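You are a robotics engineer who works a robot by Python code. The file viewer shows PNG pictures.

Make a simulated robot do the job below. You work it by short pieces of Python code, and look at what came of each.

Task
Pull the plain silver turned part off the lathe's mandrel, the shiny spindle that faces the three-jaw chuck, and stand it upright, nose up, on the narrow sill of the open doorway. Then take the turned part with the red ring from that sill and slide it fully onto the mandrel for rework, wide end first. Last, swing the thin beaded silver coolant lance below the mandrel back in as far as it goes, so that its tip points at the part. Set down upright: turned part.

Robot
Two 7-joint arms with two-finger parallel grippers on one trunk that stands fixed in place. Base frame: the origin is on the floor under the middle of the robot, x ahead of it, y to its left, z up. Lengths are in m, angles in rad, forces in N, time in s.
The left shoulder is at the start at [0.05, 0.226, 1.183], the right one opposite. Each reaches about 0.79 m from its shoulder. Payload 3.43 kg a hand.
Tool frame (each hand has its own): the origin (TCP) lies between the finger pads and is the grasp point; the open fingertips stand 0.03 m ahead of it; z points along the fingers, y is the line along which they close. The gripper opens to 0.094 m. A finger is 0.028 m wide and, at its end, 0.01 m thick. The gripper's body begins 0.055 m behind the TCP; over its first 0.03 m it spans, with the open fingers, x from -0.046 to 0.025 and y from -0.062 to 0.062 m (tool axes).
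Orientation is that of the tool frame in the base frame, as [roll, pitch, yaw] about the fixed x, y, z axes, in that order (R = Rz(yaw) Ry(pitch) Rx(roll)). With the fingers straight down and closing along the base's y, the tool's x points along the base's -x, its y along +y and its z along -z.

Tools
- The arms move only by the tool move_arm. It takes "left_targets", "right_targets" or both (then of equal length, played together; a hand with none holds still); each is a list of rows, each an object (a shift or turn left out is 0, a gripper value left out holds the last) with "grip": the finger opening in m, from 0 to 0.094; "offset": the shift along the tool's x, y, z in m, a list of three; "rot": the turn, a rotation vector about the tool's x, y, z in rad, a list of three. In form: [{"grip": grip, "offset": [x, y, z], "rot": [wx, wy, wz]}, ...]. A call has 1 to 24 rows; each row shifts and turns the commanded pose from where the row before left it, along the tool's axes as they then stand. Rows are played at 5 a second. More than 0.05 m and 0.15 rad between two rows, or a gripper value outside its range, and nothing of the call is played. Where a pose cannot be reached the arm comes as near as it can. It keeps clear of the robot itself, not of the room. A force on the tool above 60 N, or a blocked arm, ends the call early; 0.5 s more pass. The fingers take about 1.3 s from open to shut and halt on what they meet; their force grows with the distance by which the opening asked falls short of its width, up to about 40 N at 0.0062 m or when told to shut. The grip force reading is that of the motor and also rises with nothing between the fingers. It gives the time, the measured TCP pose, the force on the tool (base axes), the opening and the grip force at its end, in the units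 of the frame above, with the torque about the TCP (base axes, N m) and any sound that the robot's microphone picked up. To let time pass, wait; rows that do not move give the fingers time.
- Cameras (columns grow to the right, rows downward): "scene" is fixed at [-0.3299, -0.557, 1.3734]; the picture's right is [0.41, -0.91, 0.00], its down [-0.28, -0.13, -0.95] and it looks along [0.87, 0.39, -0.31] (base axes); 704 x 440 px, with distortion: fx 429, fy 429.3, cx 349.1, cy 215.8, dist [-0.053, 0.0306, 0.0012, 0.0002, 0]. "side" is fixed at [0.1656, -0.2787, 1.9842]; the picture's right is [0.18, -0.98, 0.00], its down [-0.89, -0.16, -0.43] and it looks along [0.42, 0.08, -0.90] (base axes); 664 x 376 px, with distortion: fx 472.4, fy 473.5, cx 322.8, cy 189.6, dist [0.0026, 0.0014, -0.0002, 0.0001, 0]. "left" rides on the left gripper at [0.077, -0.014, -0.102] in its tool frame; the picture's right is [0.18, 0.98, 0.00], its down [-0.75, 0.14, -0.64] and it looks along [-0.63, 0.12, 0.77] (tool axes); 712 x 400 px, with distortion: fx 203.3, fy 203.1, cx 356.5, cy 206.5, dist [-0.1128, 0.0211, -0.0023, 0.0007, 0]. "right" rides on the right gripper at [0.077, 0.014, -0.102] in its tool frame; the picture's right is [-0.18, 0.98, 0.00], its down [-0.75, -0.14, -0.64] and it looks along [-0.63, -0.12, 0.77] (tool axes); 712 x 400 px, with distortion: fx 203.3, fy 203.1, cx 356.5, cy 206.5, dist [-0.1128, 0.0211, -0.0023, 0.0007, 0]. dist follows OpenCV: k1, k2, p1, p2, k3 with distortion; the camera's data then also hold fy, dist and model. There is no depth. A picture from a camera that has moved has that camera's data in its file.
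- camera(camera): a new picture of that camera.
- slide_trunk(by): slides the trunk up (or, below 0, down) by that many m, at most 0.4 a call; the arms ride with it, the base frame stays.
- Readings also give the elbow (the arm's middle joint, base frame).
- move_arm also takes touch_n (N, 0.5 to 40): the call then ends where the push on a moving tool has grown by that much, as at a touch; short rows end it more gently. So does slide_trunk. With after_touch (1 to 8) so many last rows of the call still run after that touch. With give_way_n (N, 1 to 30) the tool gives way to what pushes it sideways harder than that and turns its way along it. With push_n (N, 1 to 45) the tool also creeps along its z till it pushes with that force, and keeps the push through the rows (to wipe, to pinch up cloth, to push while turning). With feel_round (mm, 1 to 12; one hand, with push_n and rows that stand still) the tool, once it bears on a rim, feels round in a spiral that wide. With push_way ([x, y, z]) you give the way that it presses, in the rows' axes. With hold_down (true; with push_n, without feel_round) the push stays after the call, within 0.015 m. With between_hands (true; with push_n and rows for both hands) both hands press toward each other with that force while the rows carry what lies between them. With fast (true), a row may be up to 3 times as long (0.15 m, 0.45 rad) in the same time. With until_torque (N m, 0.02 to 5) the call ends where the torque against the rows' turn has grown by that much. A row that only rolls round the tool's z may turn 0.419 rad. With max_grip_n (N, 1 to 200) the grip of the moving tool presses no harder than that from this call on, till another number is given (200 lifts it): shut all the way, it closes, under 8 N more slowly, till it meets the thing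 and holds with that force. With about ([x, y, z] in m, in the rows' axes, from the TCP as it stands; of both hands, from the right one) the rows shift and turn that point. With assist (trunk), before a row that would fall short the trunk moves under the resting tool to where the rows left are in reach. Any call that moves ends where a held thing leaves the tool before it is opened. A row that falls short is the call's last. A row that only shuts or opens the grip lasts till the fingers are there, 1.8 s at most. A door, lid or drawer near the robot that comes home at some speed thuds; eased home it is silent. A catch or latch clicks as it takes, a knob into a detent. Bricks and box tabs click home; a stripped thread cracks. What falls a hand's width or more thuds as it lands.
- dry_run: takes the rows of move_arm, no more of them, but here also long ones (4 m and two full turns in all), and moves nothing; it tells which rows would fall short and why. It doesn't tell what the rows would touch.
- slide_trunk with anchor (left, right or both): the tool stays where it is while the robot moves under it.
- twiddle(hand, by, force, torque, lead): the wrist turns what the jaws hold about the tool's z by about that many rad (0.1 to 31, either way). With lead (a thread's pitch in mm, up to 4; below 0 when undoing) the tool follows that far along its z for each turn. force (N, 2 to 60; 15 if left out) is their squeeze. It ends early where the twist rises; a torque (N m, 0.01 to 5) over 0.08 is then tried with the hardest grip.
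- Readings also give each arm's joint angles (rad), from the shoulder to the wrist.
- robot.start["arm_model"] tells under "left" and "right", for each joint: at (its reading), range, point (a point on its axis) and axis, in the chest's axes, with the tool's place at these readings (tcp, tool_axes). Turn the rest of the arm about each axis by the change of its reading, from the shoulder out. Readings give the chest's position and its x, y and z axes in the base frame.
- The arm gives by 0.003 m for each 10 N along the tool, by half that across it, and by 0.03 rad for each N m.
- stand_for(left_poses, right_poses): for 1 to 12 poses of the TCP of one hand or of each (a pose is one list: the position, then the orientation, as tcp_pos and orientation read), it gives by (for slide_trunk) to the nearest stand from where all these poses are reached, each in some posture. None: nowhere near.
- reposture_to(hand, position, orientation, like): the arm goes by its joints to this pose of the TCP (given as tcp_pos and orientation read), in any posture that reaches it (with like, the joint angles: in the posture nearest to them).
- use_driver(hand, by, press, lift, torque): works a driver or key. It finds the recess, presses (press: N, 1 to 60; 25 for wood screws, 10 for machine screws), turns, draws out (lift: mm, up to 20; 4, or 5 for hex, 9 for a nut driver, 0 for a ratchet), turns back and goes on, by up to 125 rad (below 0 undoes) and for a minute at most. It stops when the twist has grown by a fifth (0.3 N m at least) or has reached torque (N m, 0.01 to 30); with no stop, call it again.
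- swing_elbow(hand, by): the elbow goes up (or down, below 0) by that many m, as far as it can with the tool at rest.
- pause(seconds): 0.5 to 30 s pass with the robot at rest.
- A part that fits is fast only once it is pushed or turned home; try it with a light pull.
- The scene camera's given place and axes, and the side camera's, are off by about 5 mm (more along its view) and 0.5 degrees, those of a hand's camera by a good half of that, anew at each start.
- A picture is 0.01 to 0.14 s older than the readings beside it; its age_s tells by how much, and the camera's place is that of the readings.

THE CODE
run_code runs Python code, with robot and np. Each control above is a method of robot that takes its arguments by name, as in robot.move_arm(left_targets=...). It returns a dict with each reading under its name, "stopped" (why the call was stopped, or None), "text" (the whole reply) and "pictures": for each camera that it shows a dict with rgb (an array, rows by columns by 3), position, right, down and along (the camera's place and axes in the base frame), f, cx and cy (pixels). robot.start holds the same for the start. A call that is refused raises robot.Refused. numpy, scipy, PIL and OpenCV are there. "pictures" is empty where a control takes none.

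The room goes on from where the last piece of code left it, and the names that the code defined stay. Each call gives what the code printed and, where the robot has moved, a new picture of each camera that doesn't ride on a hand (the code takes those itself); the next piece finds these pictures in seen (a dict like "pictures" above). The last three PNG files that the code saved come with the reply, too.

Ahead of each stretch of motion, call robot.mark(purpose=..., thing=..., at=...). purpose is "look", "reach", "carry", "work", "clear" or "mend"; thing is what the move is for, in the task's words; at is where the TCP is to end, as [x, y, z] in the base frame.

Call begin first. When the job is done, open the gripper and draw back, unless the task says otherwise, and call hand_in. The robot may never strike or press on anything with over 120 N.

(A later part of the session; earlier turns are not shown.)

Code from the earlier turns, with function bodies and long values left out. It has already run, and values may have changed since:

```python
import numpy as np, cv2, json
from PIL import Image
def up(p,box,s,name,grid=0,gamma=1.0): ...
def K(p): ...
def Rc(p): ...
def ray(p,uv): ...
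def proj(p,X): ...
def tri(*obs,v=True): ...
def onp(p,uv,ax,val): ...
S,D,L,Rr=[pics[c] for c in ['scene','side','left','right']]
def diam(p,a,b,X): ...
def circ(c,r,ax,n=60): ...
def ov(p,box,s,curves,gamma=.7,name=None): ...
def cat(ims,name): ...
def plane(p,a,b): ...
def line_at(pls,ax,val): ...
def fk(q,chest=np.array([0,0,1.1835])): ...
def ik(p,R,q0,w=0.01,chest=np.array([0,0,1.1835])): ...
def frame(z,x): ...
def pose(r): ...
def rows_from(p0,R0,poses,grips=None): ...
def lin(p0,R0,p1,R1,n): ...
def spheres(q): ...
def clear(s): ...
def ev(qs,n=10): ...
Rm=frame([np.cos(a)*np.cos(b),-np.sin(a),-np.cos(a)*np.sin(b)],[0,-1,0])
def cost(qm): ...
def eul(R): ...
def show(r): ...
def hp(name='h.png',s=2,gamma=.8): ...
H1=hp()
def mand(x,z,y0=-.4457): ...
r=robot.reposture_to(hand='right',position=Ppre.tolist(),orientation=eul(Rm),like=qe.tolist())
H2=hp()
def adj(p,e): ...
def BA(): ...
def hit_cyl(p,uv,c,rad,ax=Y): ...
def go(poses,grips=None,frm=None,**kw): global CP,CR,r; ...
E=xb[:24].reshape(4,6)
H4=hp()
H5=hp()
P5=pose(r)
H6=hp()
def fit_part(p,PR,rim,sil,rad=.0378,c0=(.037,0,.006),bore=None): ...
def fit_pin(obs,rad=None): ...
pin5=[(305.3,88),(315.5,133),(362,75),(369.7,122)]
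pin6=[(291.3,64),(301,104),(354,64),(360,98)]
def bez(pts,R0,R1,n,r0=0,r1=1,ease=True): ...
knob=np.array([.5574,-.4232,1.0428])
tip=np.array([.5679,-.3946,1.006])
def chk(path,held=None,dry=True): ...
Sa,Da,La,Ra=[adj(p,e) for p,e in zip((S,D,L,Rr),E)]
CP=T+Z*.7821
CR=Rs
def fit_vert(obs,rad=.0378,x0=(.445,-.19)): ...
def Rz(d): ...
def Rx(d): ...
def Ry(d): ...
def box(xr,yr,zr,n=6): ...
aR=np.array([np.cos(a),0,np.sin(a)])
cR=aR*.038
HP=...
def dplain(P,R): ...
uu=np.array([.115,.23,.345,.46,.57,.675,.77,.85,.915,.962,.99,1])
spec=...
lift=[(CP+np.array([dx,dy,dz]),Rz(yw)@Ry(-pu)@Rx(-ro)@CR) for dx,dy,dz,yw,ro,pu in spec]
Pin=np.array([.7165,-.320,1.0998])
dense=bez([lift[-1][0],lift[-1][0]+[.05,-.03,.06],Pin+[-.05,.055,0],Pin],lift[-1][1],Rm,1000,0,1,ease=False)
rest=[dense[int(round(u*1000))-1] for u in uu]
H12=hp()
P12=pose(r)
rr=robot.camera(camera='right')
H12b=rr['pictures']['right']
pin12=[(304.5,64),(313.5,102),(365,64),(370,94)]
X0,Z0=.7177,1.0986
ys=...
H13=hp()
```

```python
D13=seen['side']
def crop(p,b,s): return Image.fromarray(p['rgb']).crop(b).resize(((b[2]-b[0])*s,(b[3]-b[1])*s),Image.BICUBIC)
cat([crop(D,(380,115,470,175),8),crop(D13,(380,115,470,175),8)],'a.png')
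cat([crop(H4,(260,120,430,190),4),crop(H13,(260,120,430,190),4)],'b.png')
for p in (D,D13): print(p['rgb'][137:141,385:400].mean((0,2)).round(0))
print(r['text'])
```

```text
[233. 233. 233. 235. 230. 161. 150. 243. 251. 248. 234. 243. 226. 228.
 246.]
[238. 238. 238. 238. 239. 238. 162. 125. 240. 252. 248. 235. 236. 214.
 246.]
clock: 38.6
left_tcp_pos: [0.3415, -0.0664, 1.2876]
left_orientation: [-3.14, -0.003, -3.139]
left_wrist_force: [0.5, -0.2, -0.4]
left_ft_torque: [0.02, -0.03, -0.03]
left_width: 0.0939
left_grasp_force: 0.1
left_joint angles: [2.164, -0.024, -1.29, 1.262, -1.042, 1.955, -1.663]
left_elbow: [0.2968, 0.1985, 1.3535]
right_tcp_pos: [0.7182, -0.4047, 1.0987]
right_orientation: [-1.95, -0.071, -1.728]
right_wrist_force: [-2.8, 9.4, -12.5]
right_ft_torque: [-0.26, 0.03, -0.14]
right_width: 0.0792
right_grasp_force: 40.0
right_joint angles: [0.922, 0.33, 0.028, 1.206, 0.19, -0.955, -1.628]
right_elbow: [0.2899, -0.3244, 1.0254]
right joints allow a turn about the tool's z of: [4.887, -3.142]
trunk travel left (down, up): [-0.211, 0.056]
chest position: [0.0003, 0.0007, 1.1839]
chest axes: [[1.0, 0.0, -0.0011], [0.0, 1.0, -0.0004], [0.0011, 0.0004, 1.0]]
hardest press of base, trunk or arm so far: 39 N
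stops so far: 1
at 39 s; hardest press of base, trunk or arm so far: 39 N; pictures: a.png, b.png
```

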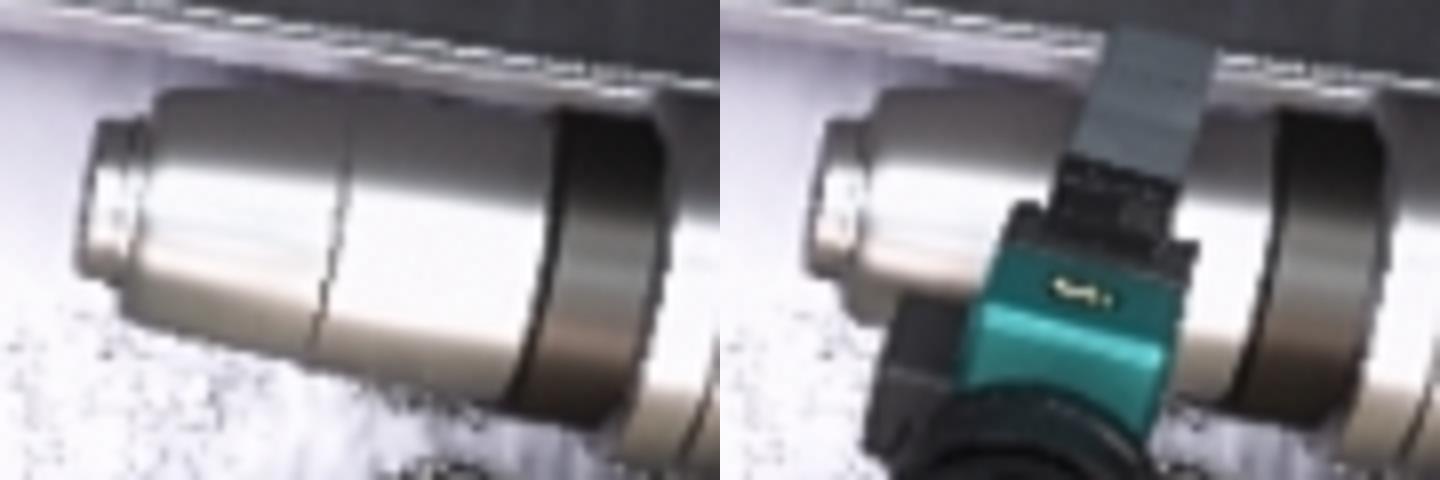

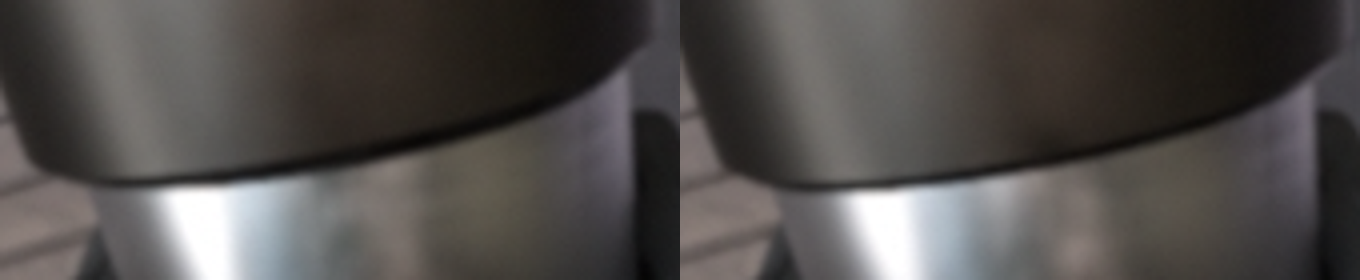

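```python
H1a=adj(H1,E[3]);H2a=adj(H2,E[3])
print('base');LB=tri((Sa,(570,278.5)),(Da,(518.5,223.3)),(La,(131.3,176)))
# beads counted from the base
sb=[(567,278.2),(559,277),(551.5,275.8),(543.5,274.7),(535.7,273.5),(528,272.3),(520.5,271),None,(506.5,268.3),(500,266.5),(494,264.5)]
db=[(515.5,223),(508.5,221.5),(501.3,220),(494.3,218.8),(487.3,217.3),(480.3,216),(473.5,214.7),(467,213.7),(460.3,213),(454.3,213),(449,213.3)]
for s_,d_ in zip(sb,db):
    if s_: tri((Sa,s_),(Da,d_))
print('collar');LC=tri((Sa,(483.7,259)),(Da,(440.5,217)),(H2a,(586,22)))
print('knob',knob, (knob-LC)/np.linalg.norm(knob-LC))
for X in (LC,knob,tip,np.array([.7175,0,1.0965])):
    v=X-LB;print(np.hypot(v[0],v[2]).round(4),np.degrees(np.arctan2(v[0],v[2])).round(1))
print(diam(H2a,(575,62),(609,50),(LC+knob)/2),diam(H2a,(577,120),(632,108),knob))
```

```text
base
[ 0.6269 -0.6458  0.9616] [[0.0, -0.4], [0.3, 0.3], [0.6, 0.0]]
[ 0.6283 -0.6396  0.9594] [[-0.3, 0.0], [0.2, -0.0]]
[ 0.6295 -0.6238  0.9585] [[-0.2, 0.0], [0.1, -0.0]]
[ 0.6309 -0.6083  0.9576] [[-0.4, 0.1], [0.4, -0.1]]
[ 0.6313 -0.5923  0.957 ] [[-0.3, 0.0], [0.2, -0.1]]
[ 0.6325 -0.5763  0.9563] [[-0.2, 0.0], [0.1, -0.0]]
[ 0.6331 -0.5602  0.9559] [[-0.1, 0.0], [0.1, -0.0]]
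[ 0.6336 -0.5444  0.9558] [[-0.0, -0.0], [-0.0, -0.0]]
[ 0.6318 -0.5138  0.9574] [[-0.1, 0.0], [0.0, -0.0]]
[ 0.6279 -0.4995  0.9608] [[-0.1, 0.0], [0.1, -0.0]]
[ 0.6229 -0.4864  0.9654] [[-0.1, 0.0], [0.0, -0.0]]
collar
[ 0.6018 -0.464   0.9834] [[-0.3, 0.0], [-0.2, 0.2], [-1.0, -1.8]]
knob [ 0.5574 -0.4232  1.0428] [-0.52454727  0.48202215  0.70178686]
0.0333 -49.0
0.1069 -40.5
0.0738 -53.0
0.1625 33.9
0.010175914882815601 0.01387161647883287
at 39 s; hardest press of base, trunk or arm so far: 39 N; pictures: none, as the robot has not moved
```

```python
robot.mark(purpose='clear',thing='turned part with the red ring',at=[.649,-.393,1.124])
Prel=np.array([.7175,-.407,1.0968])
go([(Prel,Rm),(Prel,Rm)],[None,.094])
H14=hp()
AX=np.array([.627,0,.9608])
def lance(th):
    seg=lambda A,B,n,rad:[np.r_[np.array(A)+(np.array(B)-np.array(A))*t,rad] for t in np.linspace(0,1,n)]
    Lp=np.array(seg(LC,knob,30,.0052)+[np.r_[knob-.003*np.array([-.52,.48,.7]),.009],np.r_[LC,.009]]+seg(LC,[.632,-.514,.957],8,.007)+seg([.632,-.514,.957],LB,10,.007)+seg(tip,[.598,-.415,.968],8,.005)+seg([.598,-.415,.968],[.61,-.48,.95],8,.007))
    Lp[:,:3]=AX+(Lp[:,:3]-AX)@Ry(th).T;return Lp
def boxd(X,lo,hi): return np.linalg.norm(np.maximum(np.maximum(np.array(lo)-X,X-np.array(hi)),0),axis=1)
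def dl(P,R,w,th=0):
    Lp=lance(th);X=(Lp[:,:3]-P)@R
    ds=np.min([boxd(X,(-.014,-w/2-.01,0),(.014,w/2+.01,.03)),boxd(X,(-.014,-w/2-.017,-.055),(.014,w/2+.017,.005)),boxd(X,(-.046,-.062,-.12),(.025,.062,-.055)),boxd(X,(.06,-.012,-.135),(.11,.04,-.085))],0)-Lp[:,3]
    return ds.min(),ds.argmin()
a3=np.radians(20);b3=np.radians(8)
Rp=frame([np.cos(a3)*np.cos(b3),-np.sin(a3),-np.cos(a3)*np.sin(b3)],[0,-1,0])
def arc(ph,rad=.08,y=-.438): return np.array([AX[0]+rad*np.sin(np.radians(ph)),y,AX[2]+rad*np.cos(np.radians(ph))])-Rp[:,2]*.03
for ph in (-62,-58,-54,-50,-40,-20,0,10,20,25,30):
    th=next(t for t in np.arange(110,-30,-.5) if dl(arc(ph),Rp,0,t)[0]<0);print(ph,arc(ph).round(3),th,dl(arc(ph),Rp,0,th)[1])
Ppp=arc(-53)-np.array([.012,0,.003])
back=[(Prel-Rm[:,2]*d,Rm) for d in (.006,.022,.046,.075)]
over=bez([back[-1][0],back[-1][0]-Rm[:,2]*.07,Ppp+[-.055,.02,.095],Ppp+[-.04,.008,0],Ppp],Rm,Rp,1000,0,.85,ease=False)
over=[over[int(u*1000)-1] for u in (.13,.26,.39,.52,.64,.75,.845,.92,.975,1)]
for i,(p,R) in enumerate(back+over): print(p.round(3),[round(dl(p,R,w)[0],3) for w in (.094,max(0,.094-max(0,i-5)*.0145),0)],(p+HP@R.T)[:,1].min().round(3))
```

```text
stopped None t 40.3 pos [0.7188, -0.4067, 1.0956] ori [-1.951, -0.068, -1.736] F [-0.4, -0.3, 1.0] T [-0.01, 0.02, 0.01] w 0.0939 gf 0.1 q [0.92, 0.33, 0.028, 1.197, 0.182, -0.948, -1.621] elb [0.2899, -0.3244, 1.0254] chest [-0.0006, 0.0004, 1.1828]
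-62 [ 0.528 -0.428  1.002] -11.0 19
-58 [ 0.531 -0.428  1.007] -7.0 20
-54 [ 0.534 -0.428  1.012] -3.0 20
-50 [ 0.538 -0.428  1.016] 0.5 20
-40 [ 0.548 -0.428  1.026] 10.0 21
-20 [ 0.572 -0.428  1.04 ] 28.0 22
0 [ 0.599 -0.428  1.045] 46.5 22
10 [ 0.613 -0.428  1.044] 55.5 22
20 [ 0.626 -0.428  1.04 ] 66.5 14
25 [ 0.633 -0.428  1.037] 72.0 14
30 [ 0.639 -0.428  1.034] 78.0 14
[ 0.712 -0.406  1.099] [np.float64(0.042), np.float64(0.042), np.float64(0.042)] -0.5
[ 0.697 -0.403  1.105] [np.float64(0.042), np.float64(0.042), np.float64(0.042)] -0.497
[ 0.675 -0.399  1.114] [np.float64(0.042), np.float64(0.042), np.float64(0.042)] -0.493
[ 0.649 -0.394  1.124] [np.float64(0.043), np.float64(0.043), np.float64(0.043)] -0.488
[ 0.618 -0.391  1.131] [np.float64(0.038), np.float64(0.038), np.float64(0.049)] -0.482
[ 0.586 -0.392  1.128] [np.float64(0.024), np.float64(0.024), np.float64(0.061)] -0.48
[ 0.556 -0.396  1.118] [np.float64(0.01), np.float64(0.016), np.float64(0.053)] -0.481
[ 0.53  -0.401  1.101] [np.float64(0.009), np.float64(0.011), np.float64(0.037)] -0.483
[ 0.51  -0.407  1.08 ] [np.float64(0.02), np.float64(0.02), np.float64(0.025)] -0.486
[ 0.499 -0.413  1.056] [np.float64(0.023), np.float64(0.023), np.float64(0.023)] -0.49
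[ 0.499 -0.419  1.034] [np.float64(0.018), np.float64(0.018), np.float64(0.019)] -0.493
[ 0.506 -0.423  1.018] [np.float64(0.008), np.float64(0.014), np.float64(0.017)] -0.498
[ 0.517 -0.426  1.011] [np.float64(-0.005), np.float64(0.017), np.float64(0.017)] -0.501
[ 0.523 -0.428  1.01 ] [np.float64(-0.009), np.float64(0.013), np.float64(0.013)] -0.502
at 40 s; hardest press of base, trunk or arm so far: 39 N; pictures: scene, side, h.png
```

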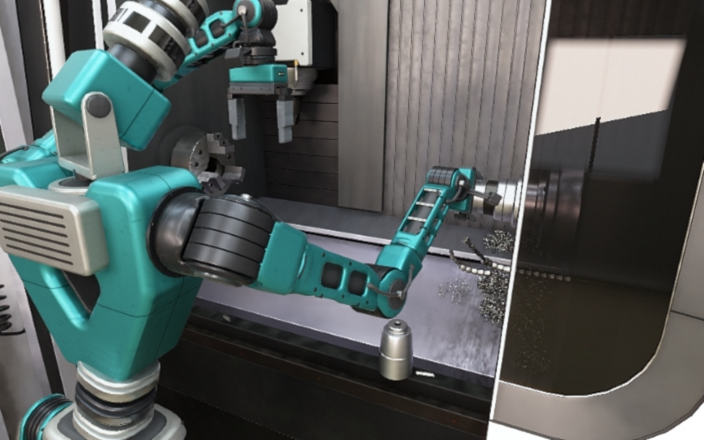

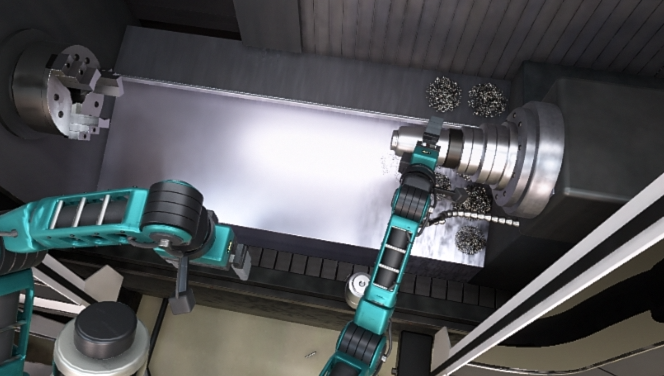

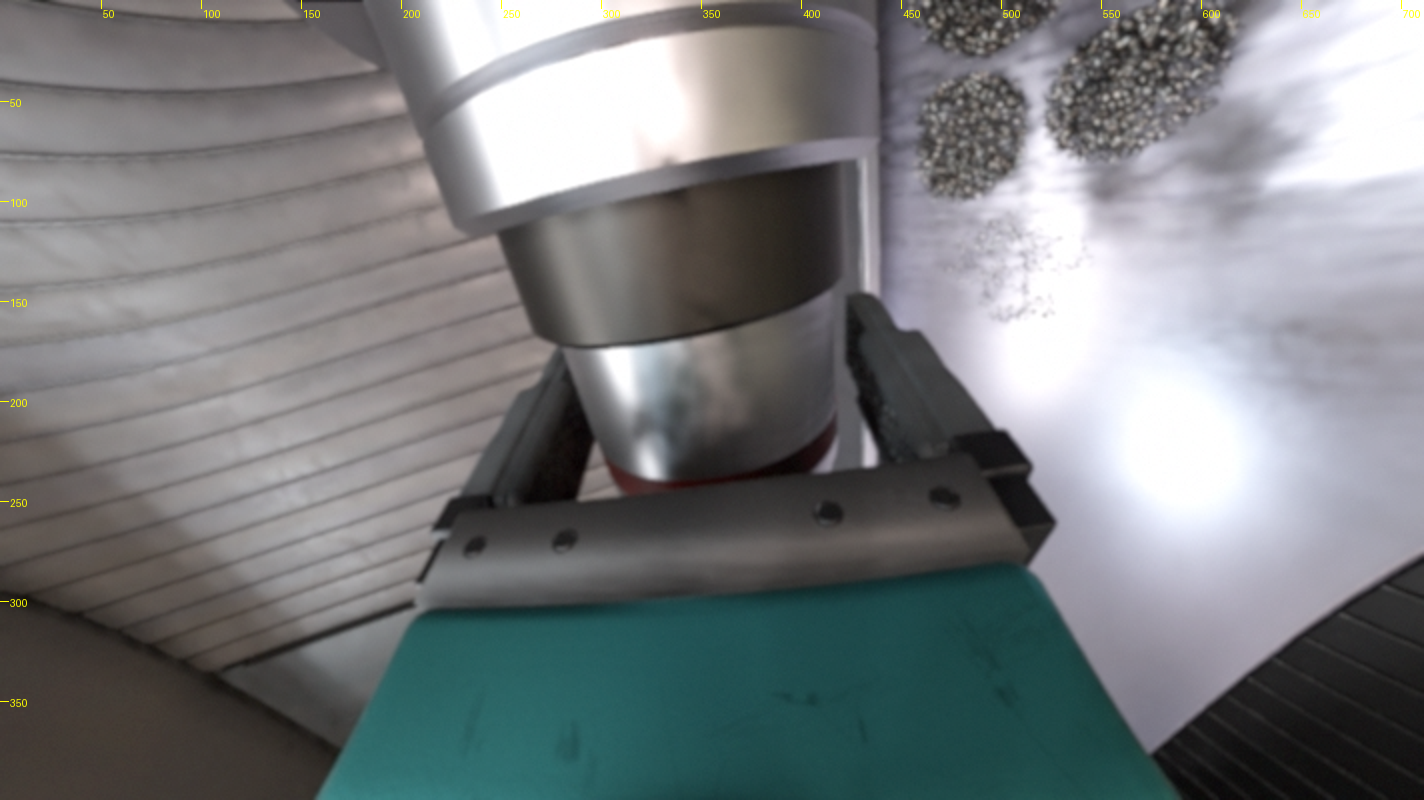

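```python
over=bez([back[-1][0],back[-1][0]-Rm[:,2]*.085,Ppp+[-.06,.02,.115],Ppp+[-.045,.008,0],Ppp],Rm,Rp,1000,0.1,.85,ease=False)
over=[over[int(u*1000)-1] for u in (.07,.18,.30,.42,.54,.65,.755,.845,.92,.975,1)]
q=np.array(r['right_joint angles'])
for i,(p,R) in enumerate(back+over):
    q,e=ik(p,R,q);print(p.round(3),round(dl(p,R,max(0,.094-max(0,i-6)*.0145))[0],3),q.round(2),fk(q)[2][3].round(3))
d=robot.dry_run(right_targets=rows_from(CP,CR,back+over+[(arc(ph),Rp) for ph in (-40,-20,0,20,35)]))['text'];print(d)
assert 'every row' in d
go(back)
assert not r['stopped']
H15=hp('a.png')
robot.mark(purpose='reach',thing='coolant lance',at=arc(-50).tolist())
go(over,[0.0]+[None]*10)
H16=hp()
```

```text
[ 0.712 -0.406  1.099] 0.042 [ 0.9   0.34  0.03  1.24  0.19 -0.97 -1.62] [ 0.288 -0.326  1.022]
[ 0.697 -0.403  1.105] 0.042 [ 0.87  0.34  0.04  1.33  0.19 -1.02 -1.61] [ 0.281 -0.328  1.014]
[ 0.675 -0.399  1.114] 0.042 [ 0.82  0.35  0.06  1.45  0.2  -1.1  -1.59] [ 0.272 -0.331  1.003]
[ 0.649 -0.394  1.124] 0.043 [ 0.77  0.36  0.08  1.59  0.2  -1.2  -1.57] [ 0.262 -0.335  0.994]
[ 0.632 -0.392  1.13 ] 0.043 [ 0.74  0.37  0.09  1.68  0.21 -1.25 -1.56] [ 0.255 -0.337  0.988]
[ 0.603 -0.39   1.135] 0.036 [ 0.67  0.37  0.12  1.81  0.2  -1.3  -1.54] [ 0.24  -0.339  0.974]
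[ 0.572 -0.392  1.133] 0.027 [ 0.57  0.37  0.17  1.95  0.18 -1.31 -1.52] [ 0.218 -0.339  0.956]
[ 0.543 -0.396  1.123] 0.02 [ 0.45  0.36  0.23  2.07  0.17 -1.28 -1.51] [ 0.191 -0.337  0.937]
[ 0.517 -0.401  1.106] 0.023 [ 0.32  0.33  0.28  2.16  0.15 -1.21 -1.5 ] [ 0.158 -0.33   0.919]
[ 0.501 -0.408  1.083] 0.029 [ 0.2   0.29  0.33  2.2   0.13 -1.1  -1.5 ] [ 0.126 -0.319  0.904]
[ 0.494 -0.414  1.057] 0.028 [ 0.11  0.25  0.35  2.19  0.1  -0.96 -1.5 ] [ 0.1   -0.306  0.894]
[ 0.496 -0.419  1.035] 0.021 [ 0.06  0.2   0.36  2.14  0.06 -0.82 -1.5 ] [ 0.087 -0.294  0.889]
[ 0.505 -0.424  1.018] 0.015 [ 0.06  0.2   0.35  2.07  0.06 -0.76 -1.5 ] [ 0.086 -0.292  0.889]
[ 0.517 -0.427  1.011] 0.017 [ 0.08  0.2   0.35  2.02  0.05 -0.72 -1.5 ] [ 0.094 -0.292  0.89 ]
[ 0.523 -0.428  1.01 ] 0.013 [ 0.1   0.2   0.34  1.99  0.05 -0.71 -1.5 ] [ 0.099 -0.293  0.891]
every row is in reach
stopped None t 42.2 pos [0.6506, -0.395, 1.124] ori [-1.951, -0.068, -1.736] F [-0.6, -0.2, 0.5] T [0.01, 0.01, -0.02] w 0.0939 gf 0.1 q [0.77, 0.36, 0.079, 1.59, 0.194, -1.197, -1.574] elb [0.2629, -0.3318, 0.9935] chest [-0.001, 0.0003, 1.1837]
stopped None t 44.8 pos [0.5244, -0.4261, 1.0091] ori [-1.703, -0.05, -1.921] F [0.0, 0.6, 0.7] T [0.03, 0.01, 0.01] w 0.0001 gf 30.9 q [0.103, 0.208, 0.33, 1.99, 0.03, -0.714, -1.482] elb [0.0991, -0.2922, 0.8924] chest [0.001, -0.001, 1.1829]
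at 45 s; hardest press of base, trunk or arm so far: 39 N; pictures: scene, side, a.png, h.png
```

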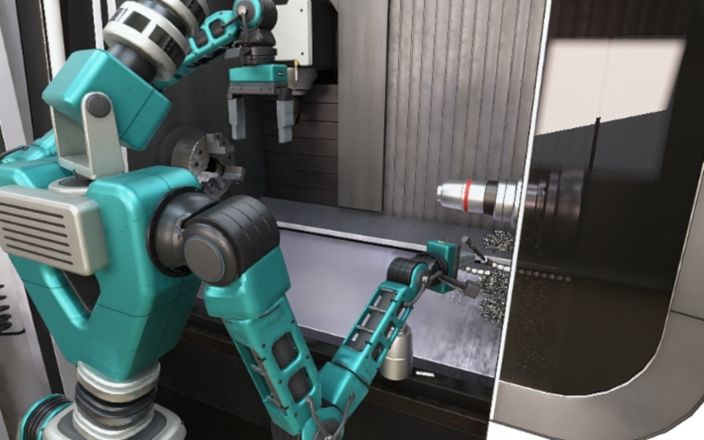

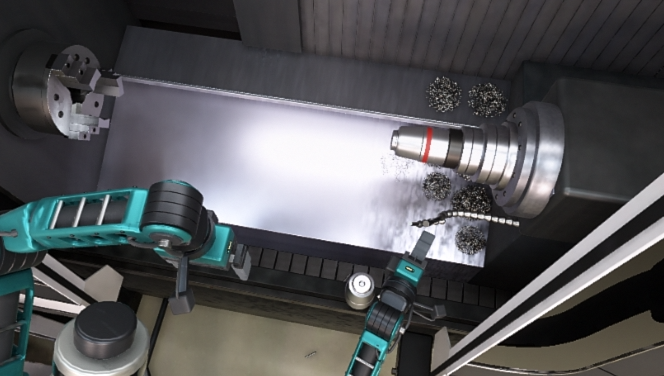

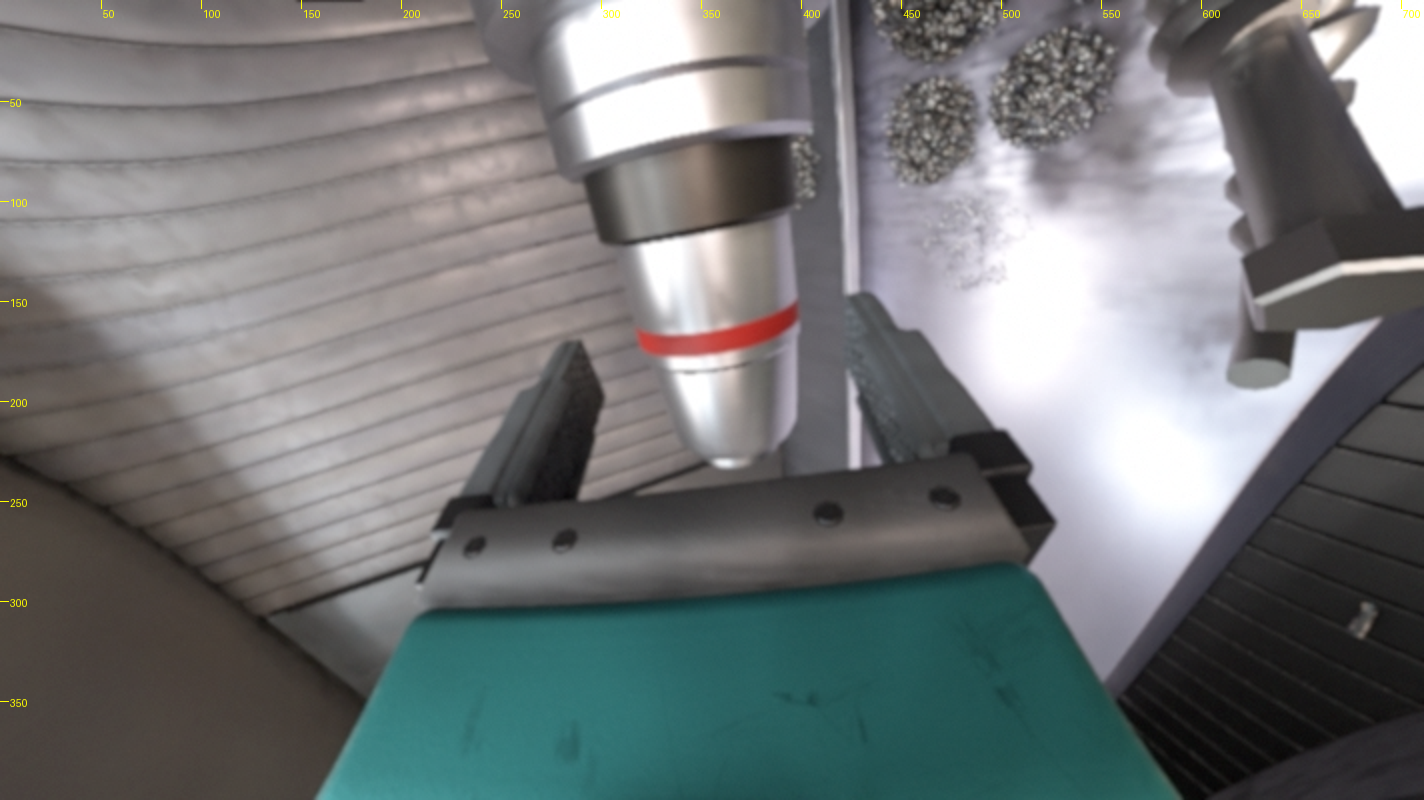

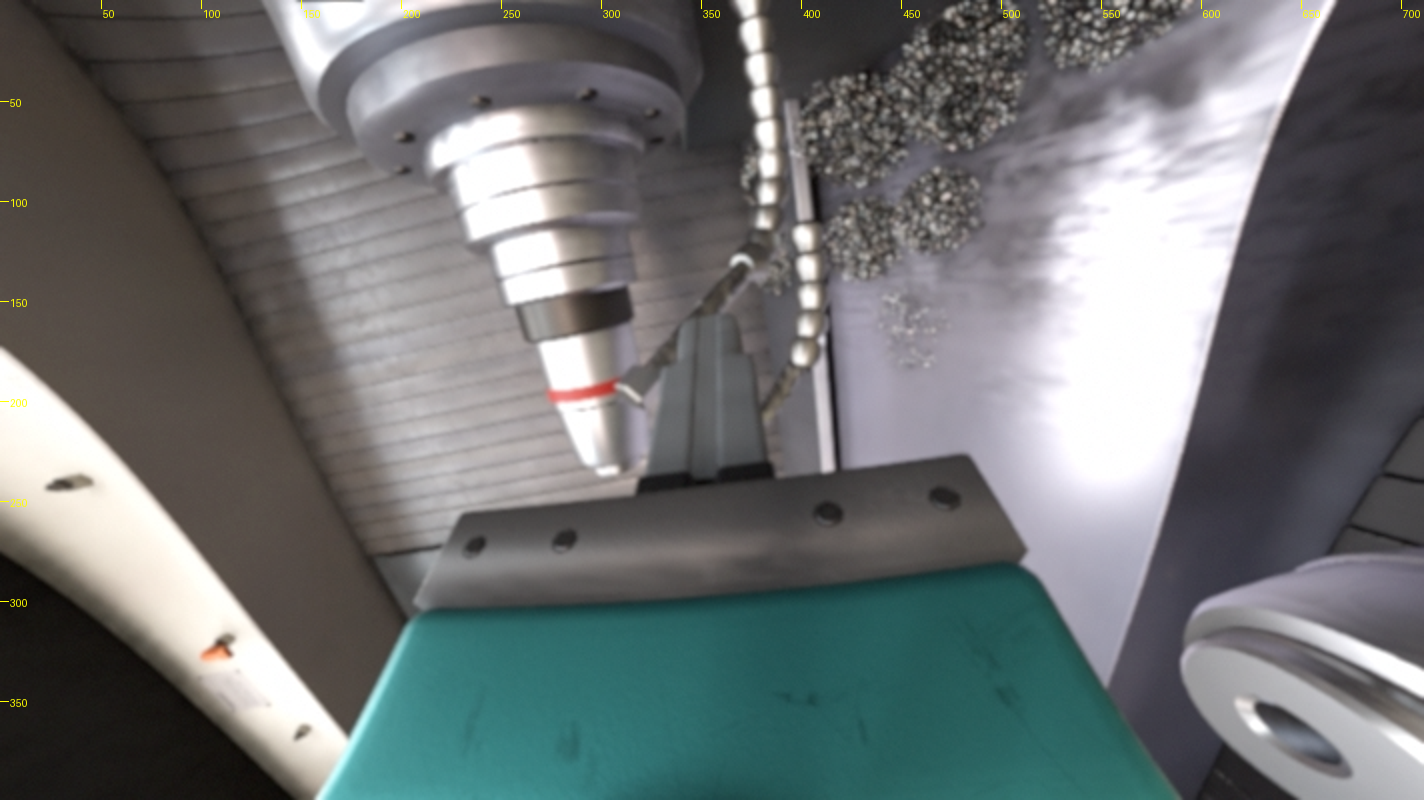

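```python
robot.mark(purpose='work',thing='coolant lance',at=arc(28).tolist())
go([(arc(-53)+[-.004,0,0],Rp)]+[(arc(ph),Rp) for ph in (-50,-46.5,-43,-39.5,-36,-32.5,-29,-25.5)],touch_n=15)
H17=hp()
def lov(p,th): 
    Lp=lance(th)[:,:3];return [Lp[:30],Lp[32:50],Lp[50:]]
ov(H17,(220,0,480,260),4,lov(H17,23),.9,'a.png')
```

```text
stopped None t 47.2 pos [0.563, -0.4275, 1.0348] ori [-1.706, -0.049, -1.92] F [-6.1, 1.7, -1.5] T [-0.01, 0.04, 0.04] w 0.0001 gf 30.8 q [0.265, 0.234, 0.279, 1.883, -0.002, -0.773, -1.475] elb [0.1451, -0.3017, 0.9051] chest [0.0006, -0.0009, 1.1829]
at 47 s; hardest press of base, trunk or arm so far: 39 N; pictures: scene, side, h.png, a.png
```

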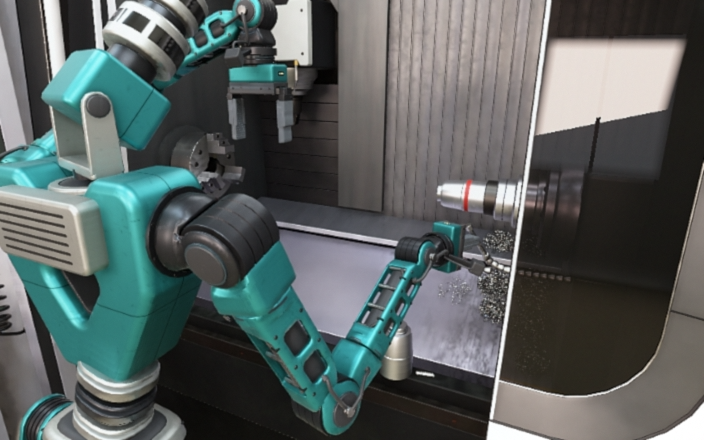

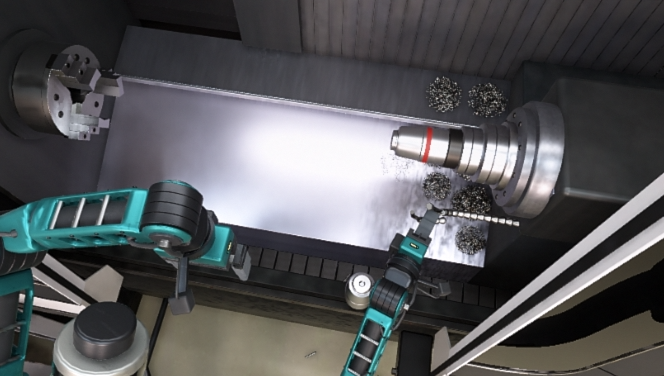

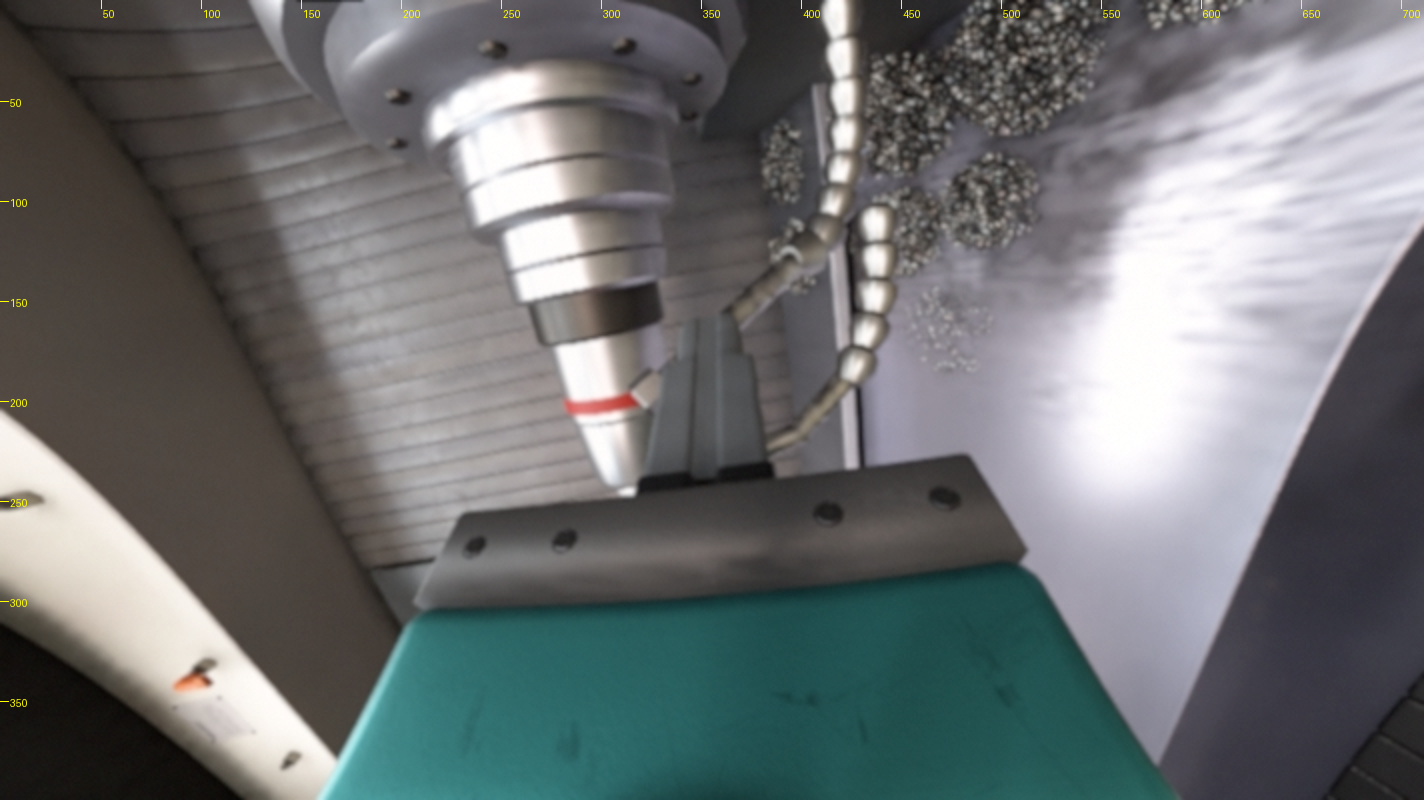

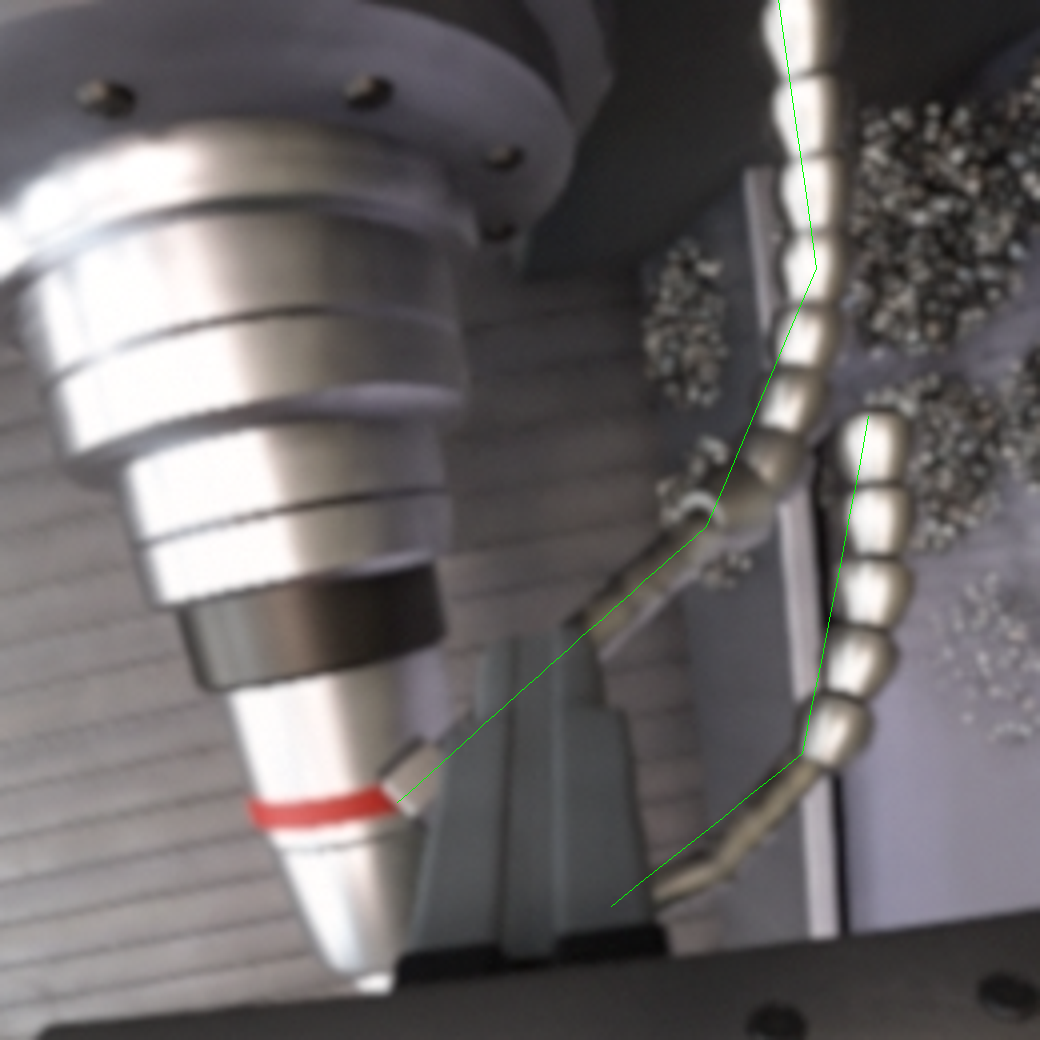

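```python
go([(arc(ph),Rp) for ph in list(np.arange(-22,18,3.5))+[19,21.5,24,26.5,29,31.5,34,36.5,39,41.5]],touch_n=7)
H18=hp()
ov(H18,(220,0,520,260),4,lov(H18,75),.9,'a.png')
```

```text
clock: 50.1
left_tcp_pos: [0.341, -0.0672, 1.2873]
left_orientation: [-3.14, -0.001, -3.139]
left_wrist_force: [-0.1, 1.3, -0.3]
left_ft_torque: [-0.04, -0.01, 0.0]
left_width: 0.0939
left_grasp_force: 0.1
left_joint angles: [2.164, -0.024, -1.292, 1.264, -1.042, 1.955, -1.663]
left_elbow: [0.2987, 0.1964, 1.357]
right_tcp_pos: [0.6115, -0.4261, 1.0458]
right_orientation: [-1.702, -0.049, -1.92]
right_wrist_force: [-5.4, 0.9, -1.1]
right_ft_torque: [0.01, 0.02, 0.03]
right_width: 0.0001
right_grasp_force: 31.3
right_joint angles: [0.419, 0.227, 0.237, 1.705, -0.045, -0.733, -1.477]
right_elbow
stopped stopped in row 12 (right hand): the force on the tool changed by as much as was asked; the commanded pose now lies on the row's line, as far along as the tool got t 50.1 pos [0.6115, -0.4261, 1.0458] ori [-1.702, -0.049, -1.92] F [-5.4, 0.9, -1.1] T [0.01, 0.02, 0.03] w 0.0001 gf 31.3 q [0.419, 0.227, 0.237, 1.705, -0.045, -0.733, -1.477] elb [0.1865, -0.2984, 0.9228] chest [0.0005, -0.0009, 1.1829]
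at 50 s; hardest press of base, trunk or arm so far: 39 N; pictures: scene, side, h.png, a.png
```

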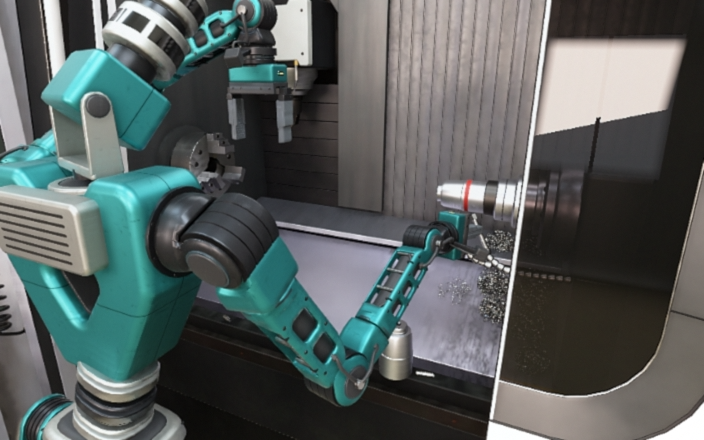

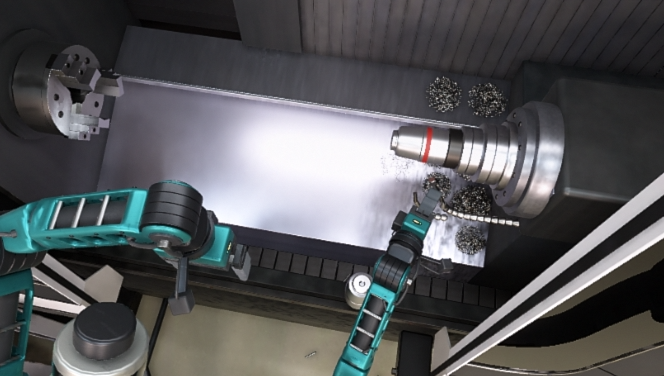

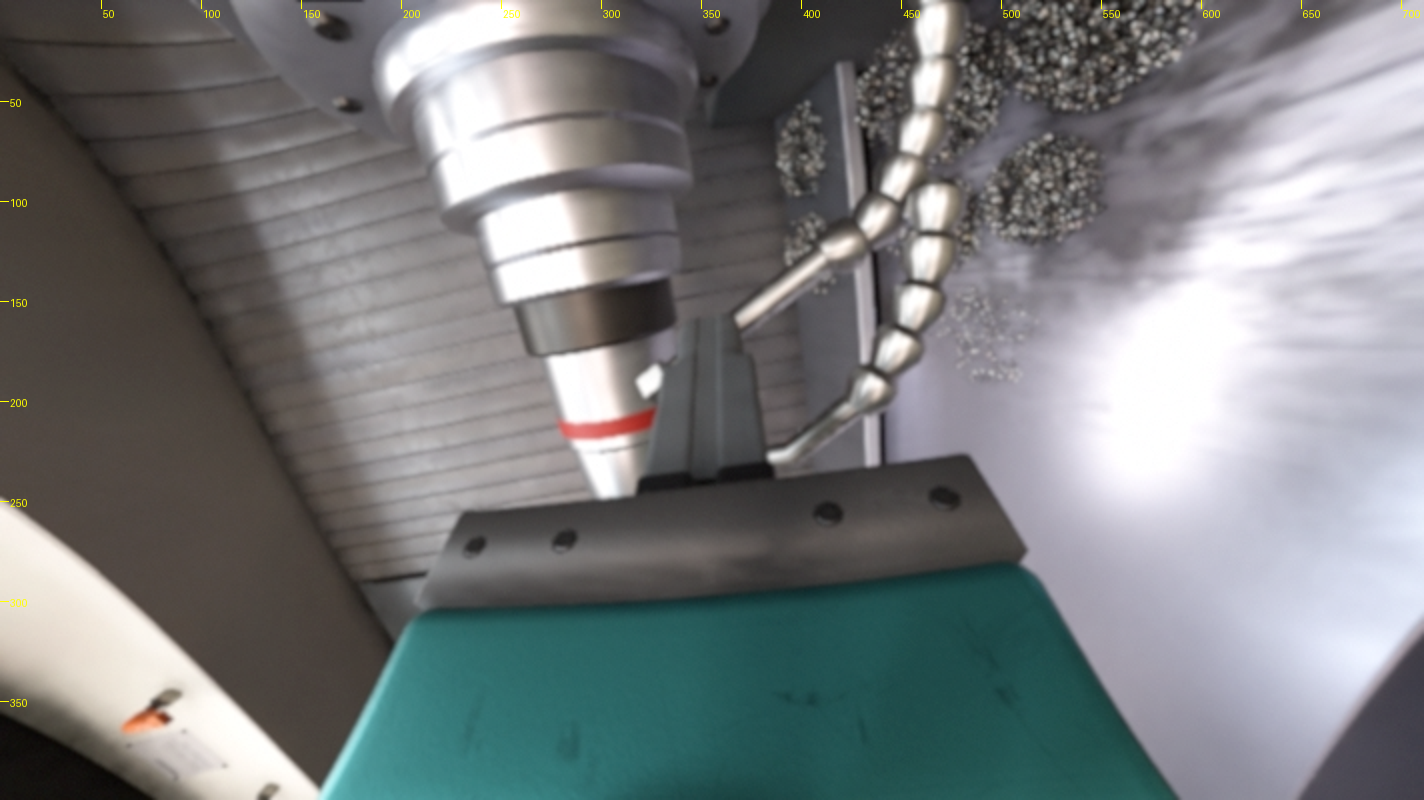

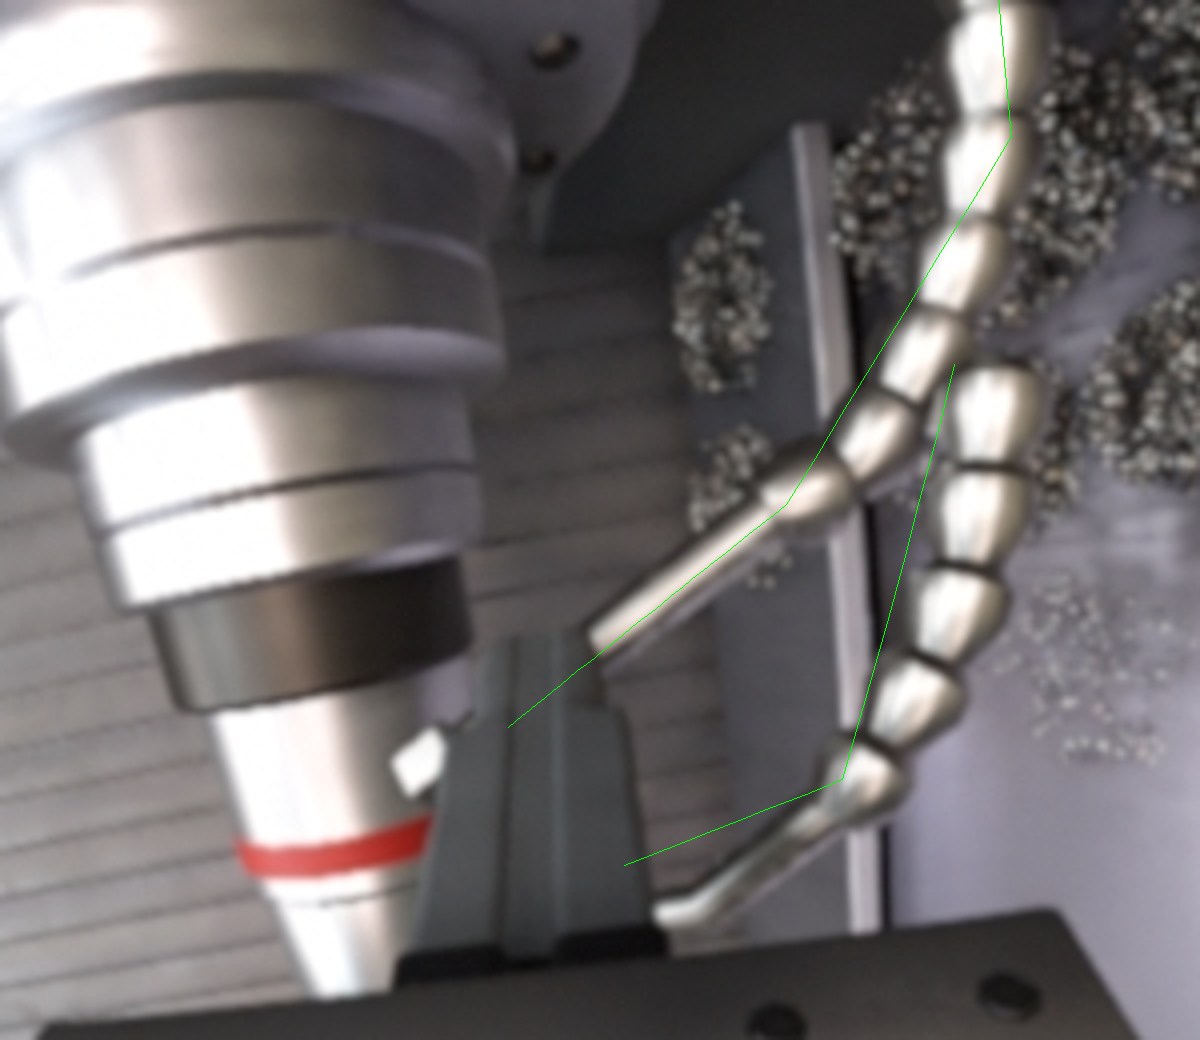

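```python
def knob_angle(p,uv):
    ths=np.arange(0,100,.25);e=[np.linalg.norm(proj(p,lance(t)[29,:3])[0]-uv) for t in ths];return ths[np.argmin(e)],min(e)
print(knob_angle(H18,(320.5,194.5)))
P18=pose(r);D18=seen['side'];S18=seen['scene']
A_,B_=arc(13),arc(16.5);u=(B_-A_)/np.linalg.norm(B_-A_);print('along row',(P18[0]-A_)@u)
CP=arc(9.5);CR=Rp
go([(arc(ph),Rp) for ph in np.arange(11,36,1.5)],touch_n=10)
H19=hp()
cat([crop(H18,(280,60,500,250),3),crop(H19,(280,60,500,250),3)],'a.png')
```

```text
(np.float64(48.25), np.float64(5.803965355627217))
along row -0.006191923565776353
clock: 51.3
left_tcp_pos: [0.341, -0.0673, 1.2872]
left_orientation: [-3.14, -0.001, -3.139]
left_wrist_force: [-0.4, -0.5, -0.4]
left_ft_torque: [0.02, 0.0, 0.01]
left_width: 0.0939
left_grasp_force: 0.0
left_joint angles: [2.164, -0.024, -1.292, 1.264, -1.042, 1.955, -1.662]
left_elbow: [0.2987, 0.1964, 1.357]
right_tcp_pos: [0.6115, -0.4261, 1.0457]
right_orientation: [-1.7, -0.047, -1.92]
right_wrist_force: [-4.2, 1.9, -0.3]
right_ft_torque: [-0.01, -0.07, 0.01]
right_width: 0.0001
right_grasp_force: 31.0
right_joint angles: [0.417, 0.227, 0.237, 1.705, -0.047, -0.73, -1.473]
right_elbow: 
stopped stopped in row 3 (right hand): the force on the tool changed by as much as was asked; the commanded pose now lies on the row's line, as far along as the tool got t 51.3 pos [0.6115, -0.4261, 1.0457] ori [-1.7, -0.047, -1.92] F [-4.2, 1.9, -0.3] T [-0.01, -0.07, 0.01] w 0.0001 gf 31.0 q [0.417, 0.227, 0.237, 1.705, -0.047, -0.73, -1.473] elb [0.1859, -0.3001, 0.9234] chest [0.0005, -0.0009, 1.1829]
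at 51 s; hardest press of base, trunk or arm so far: 39 N; pictures: scene, side, h.png, a.png
```

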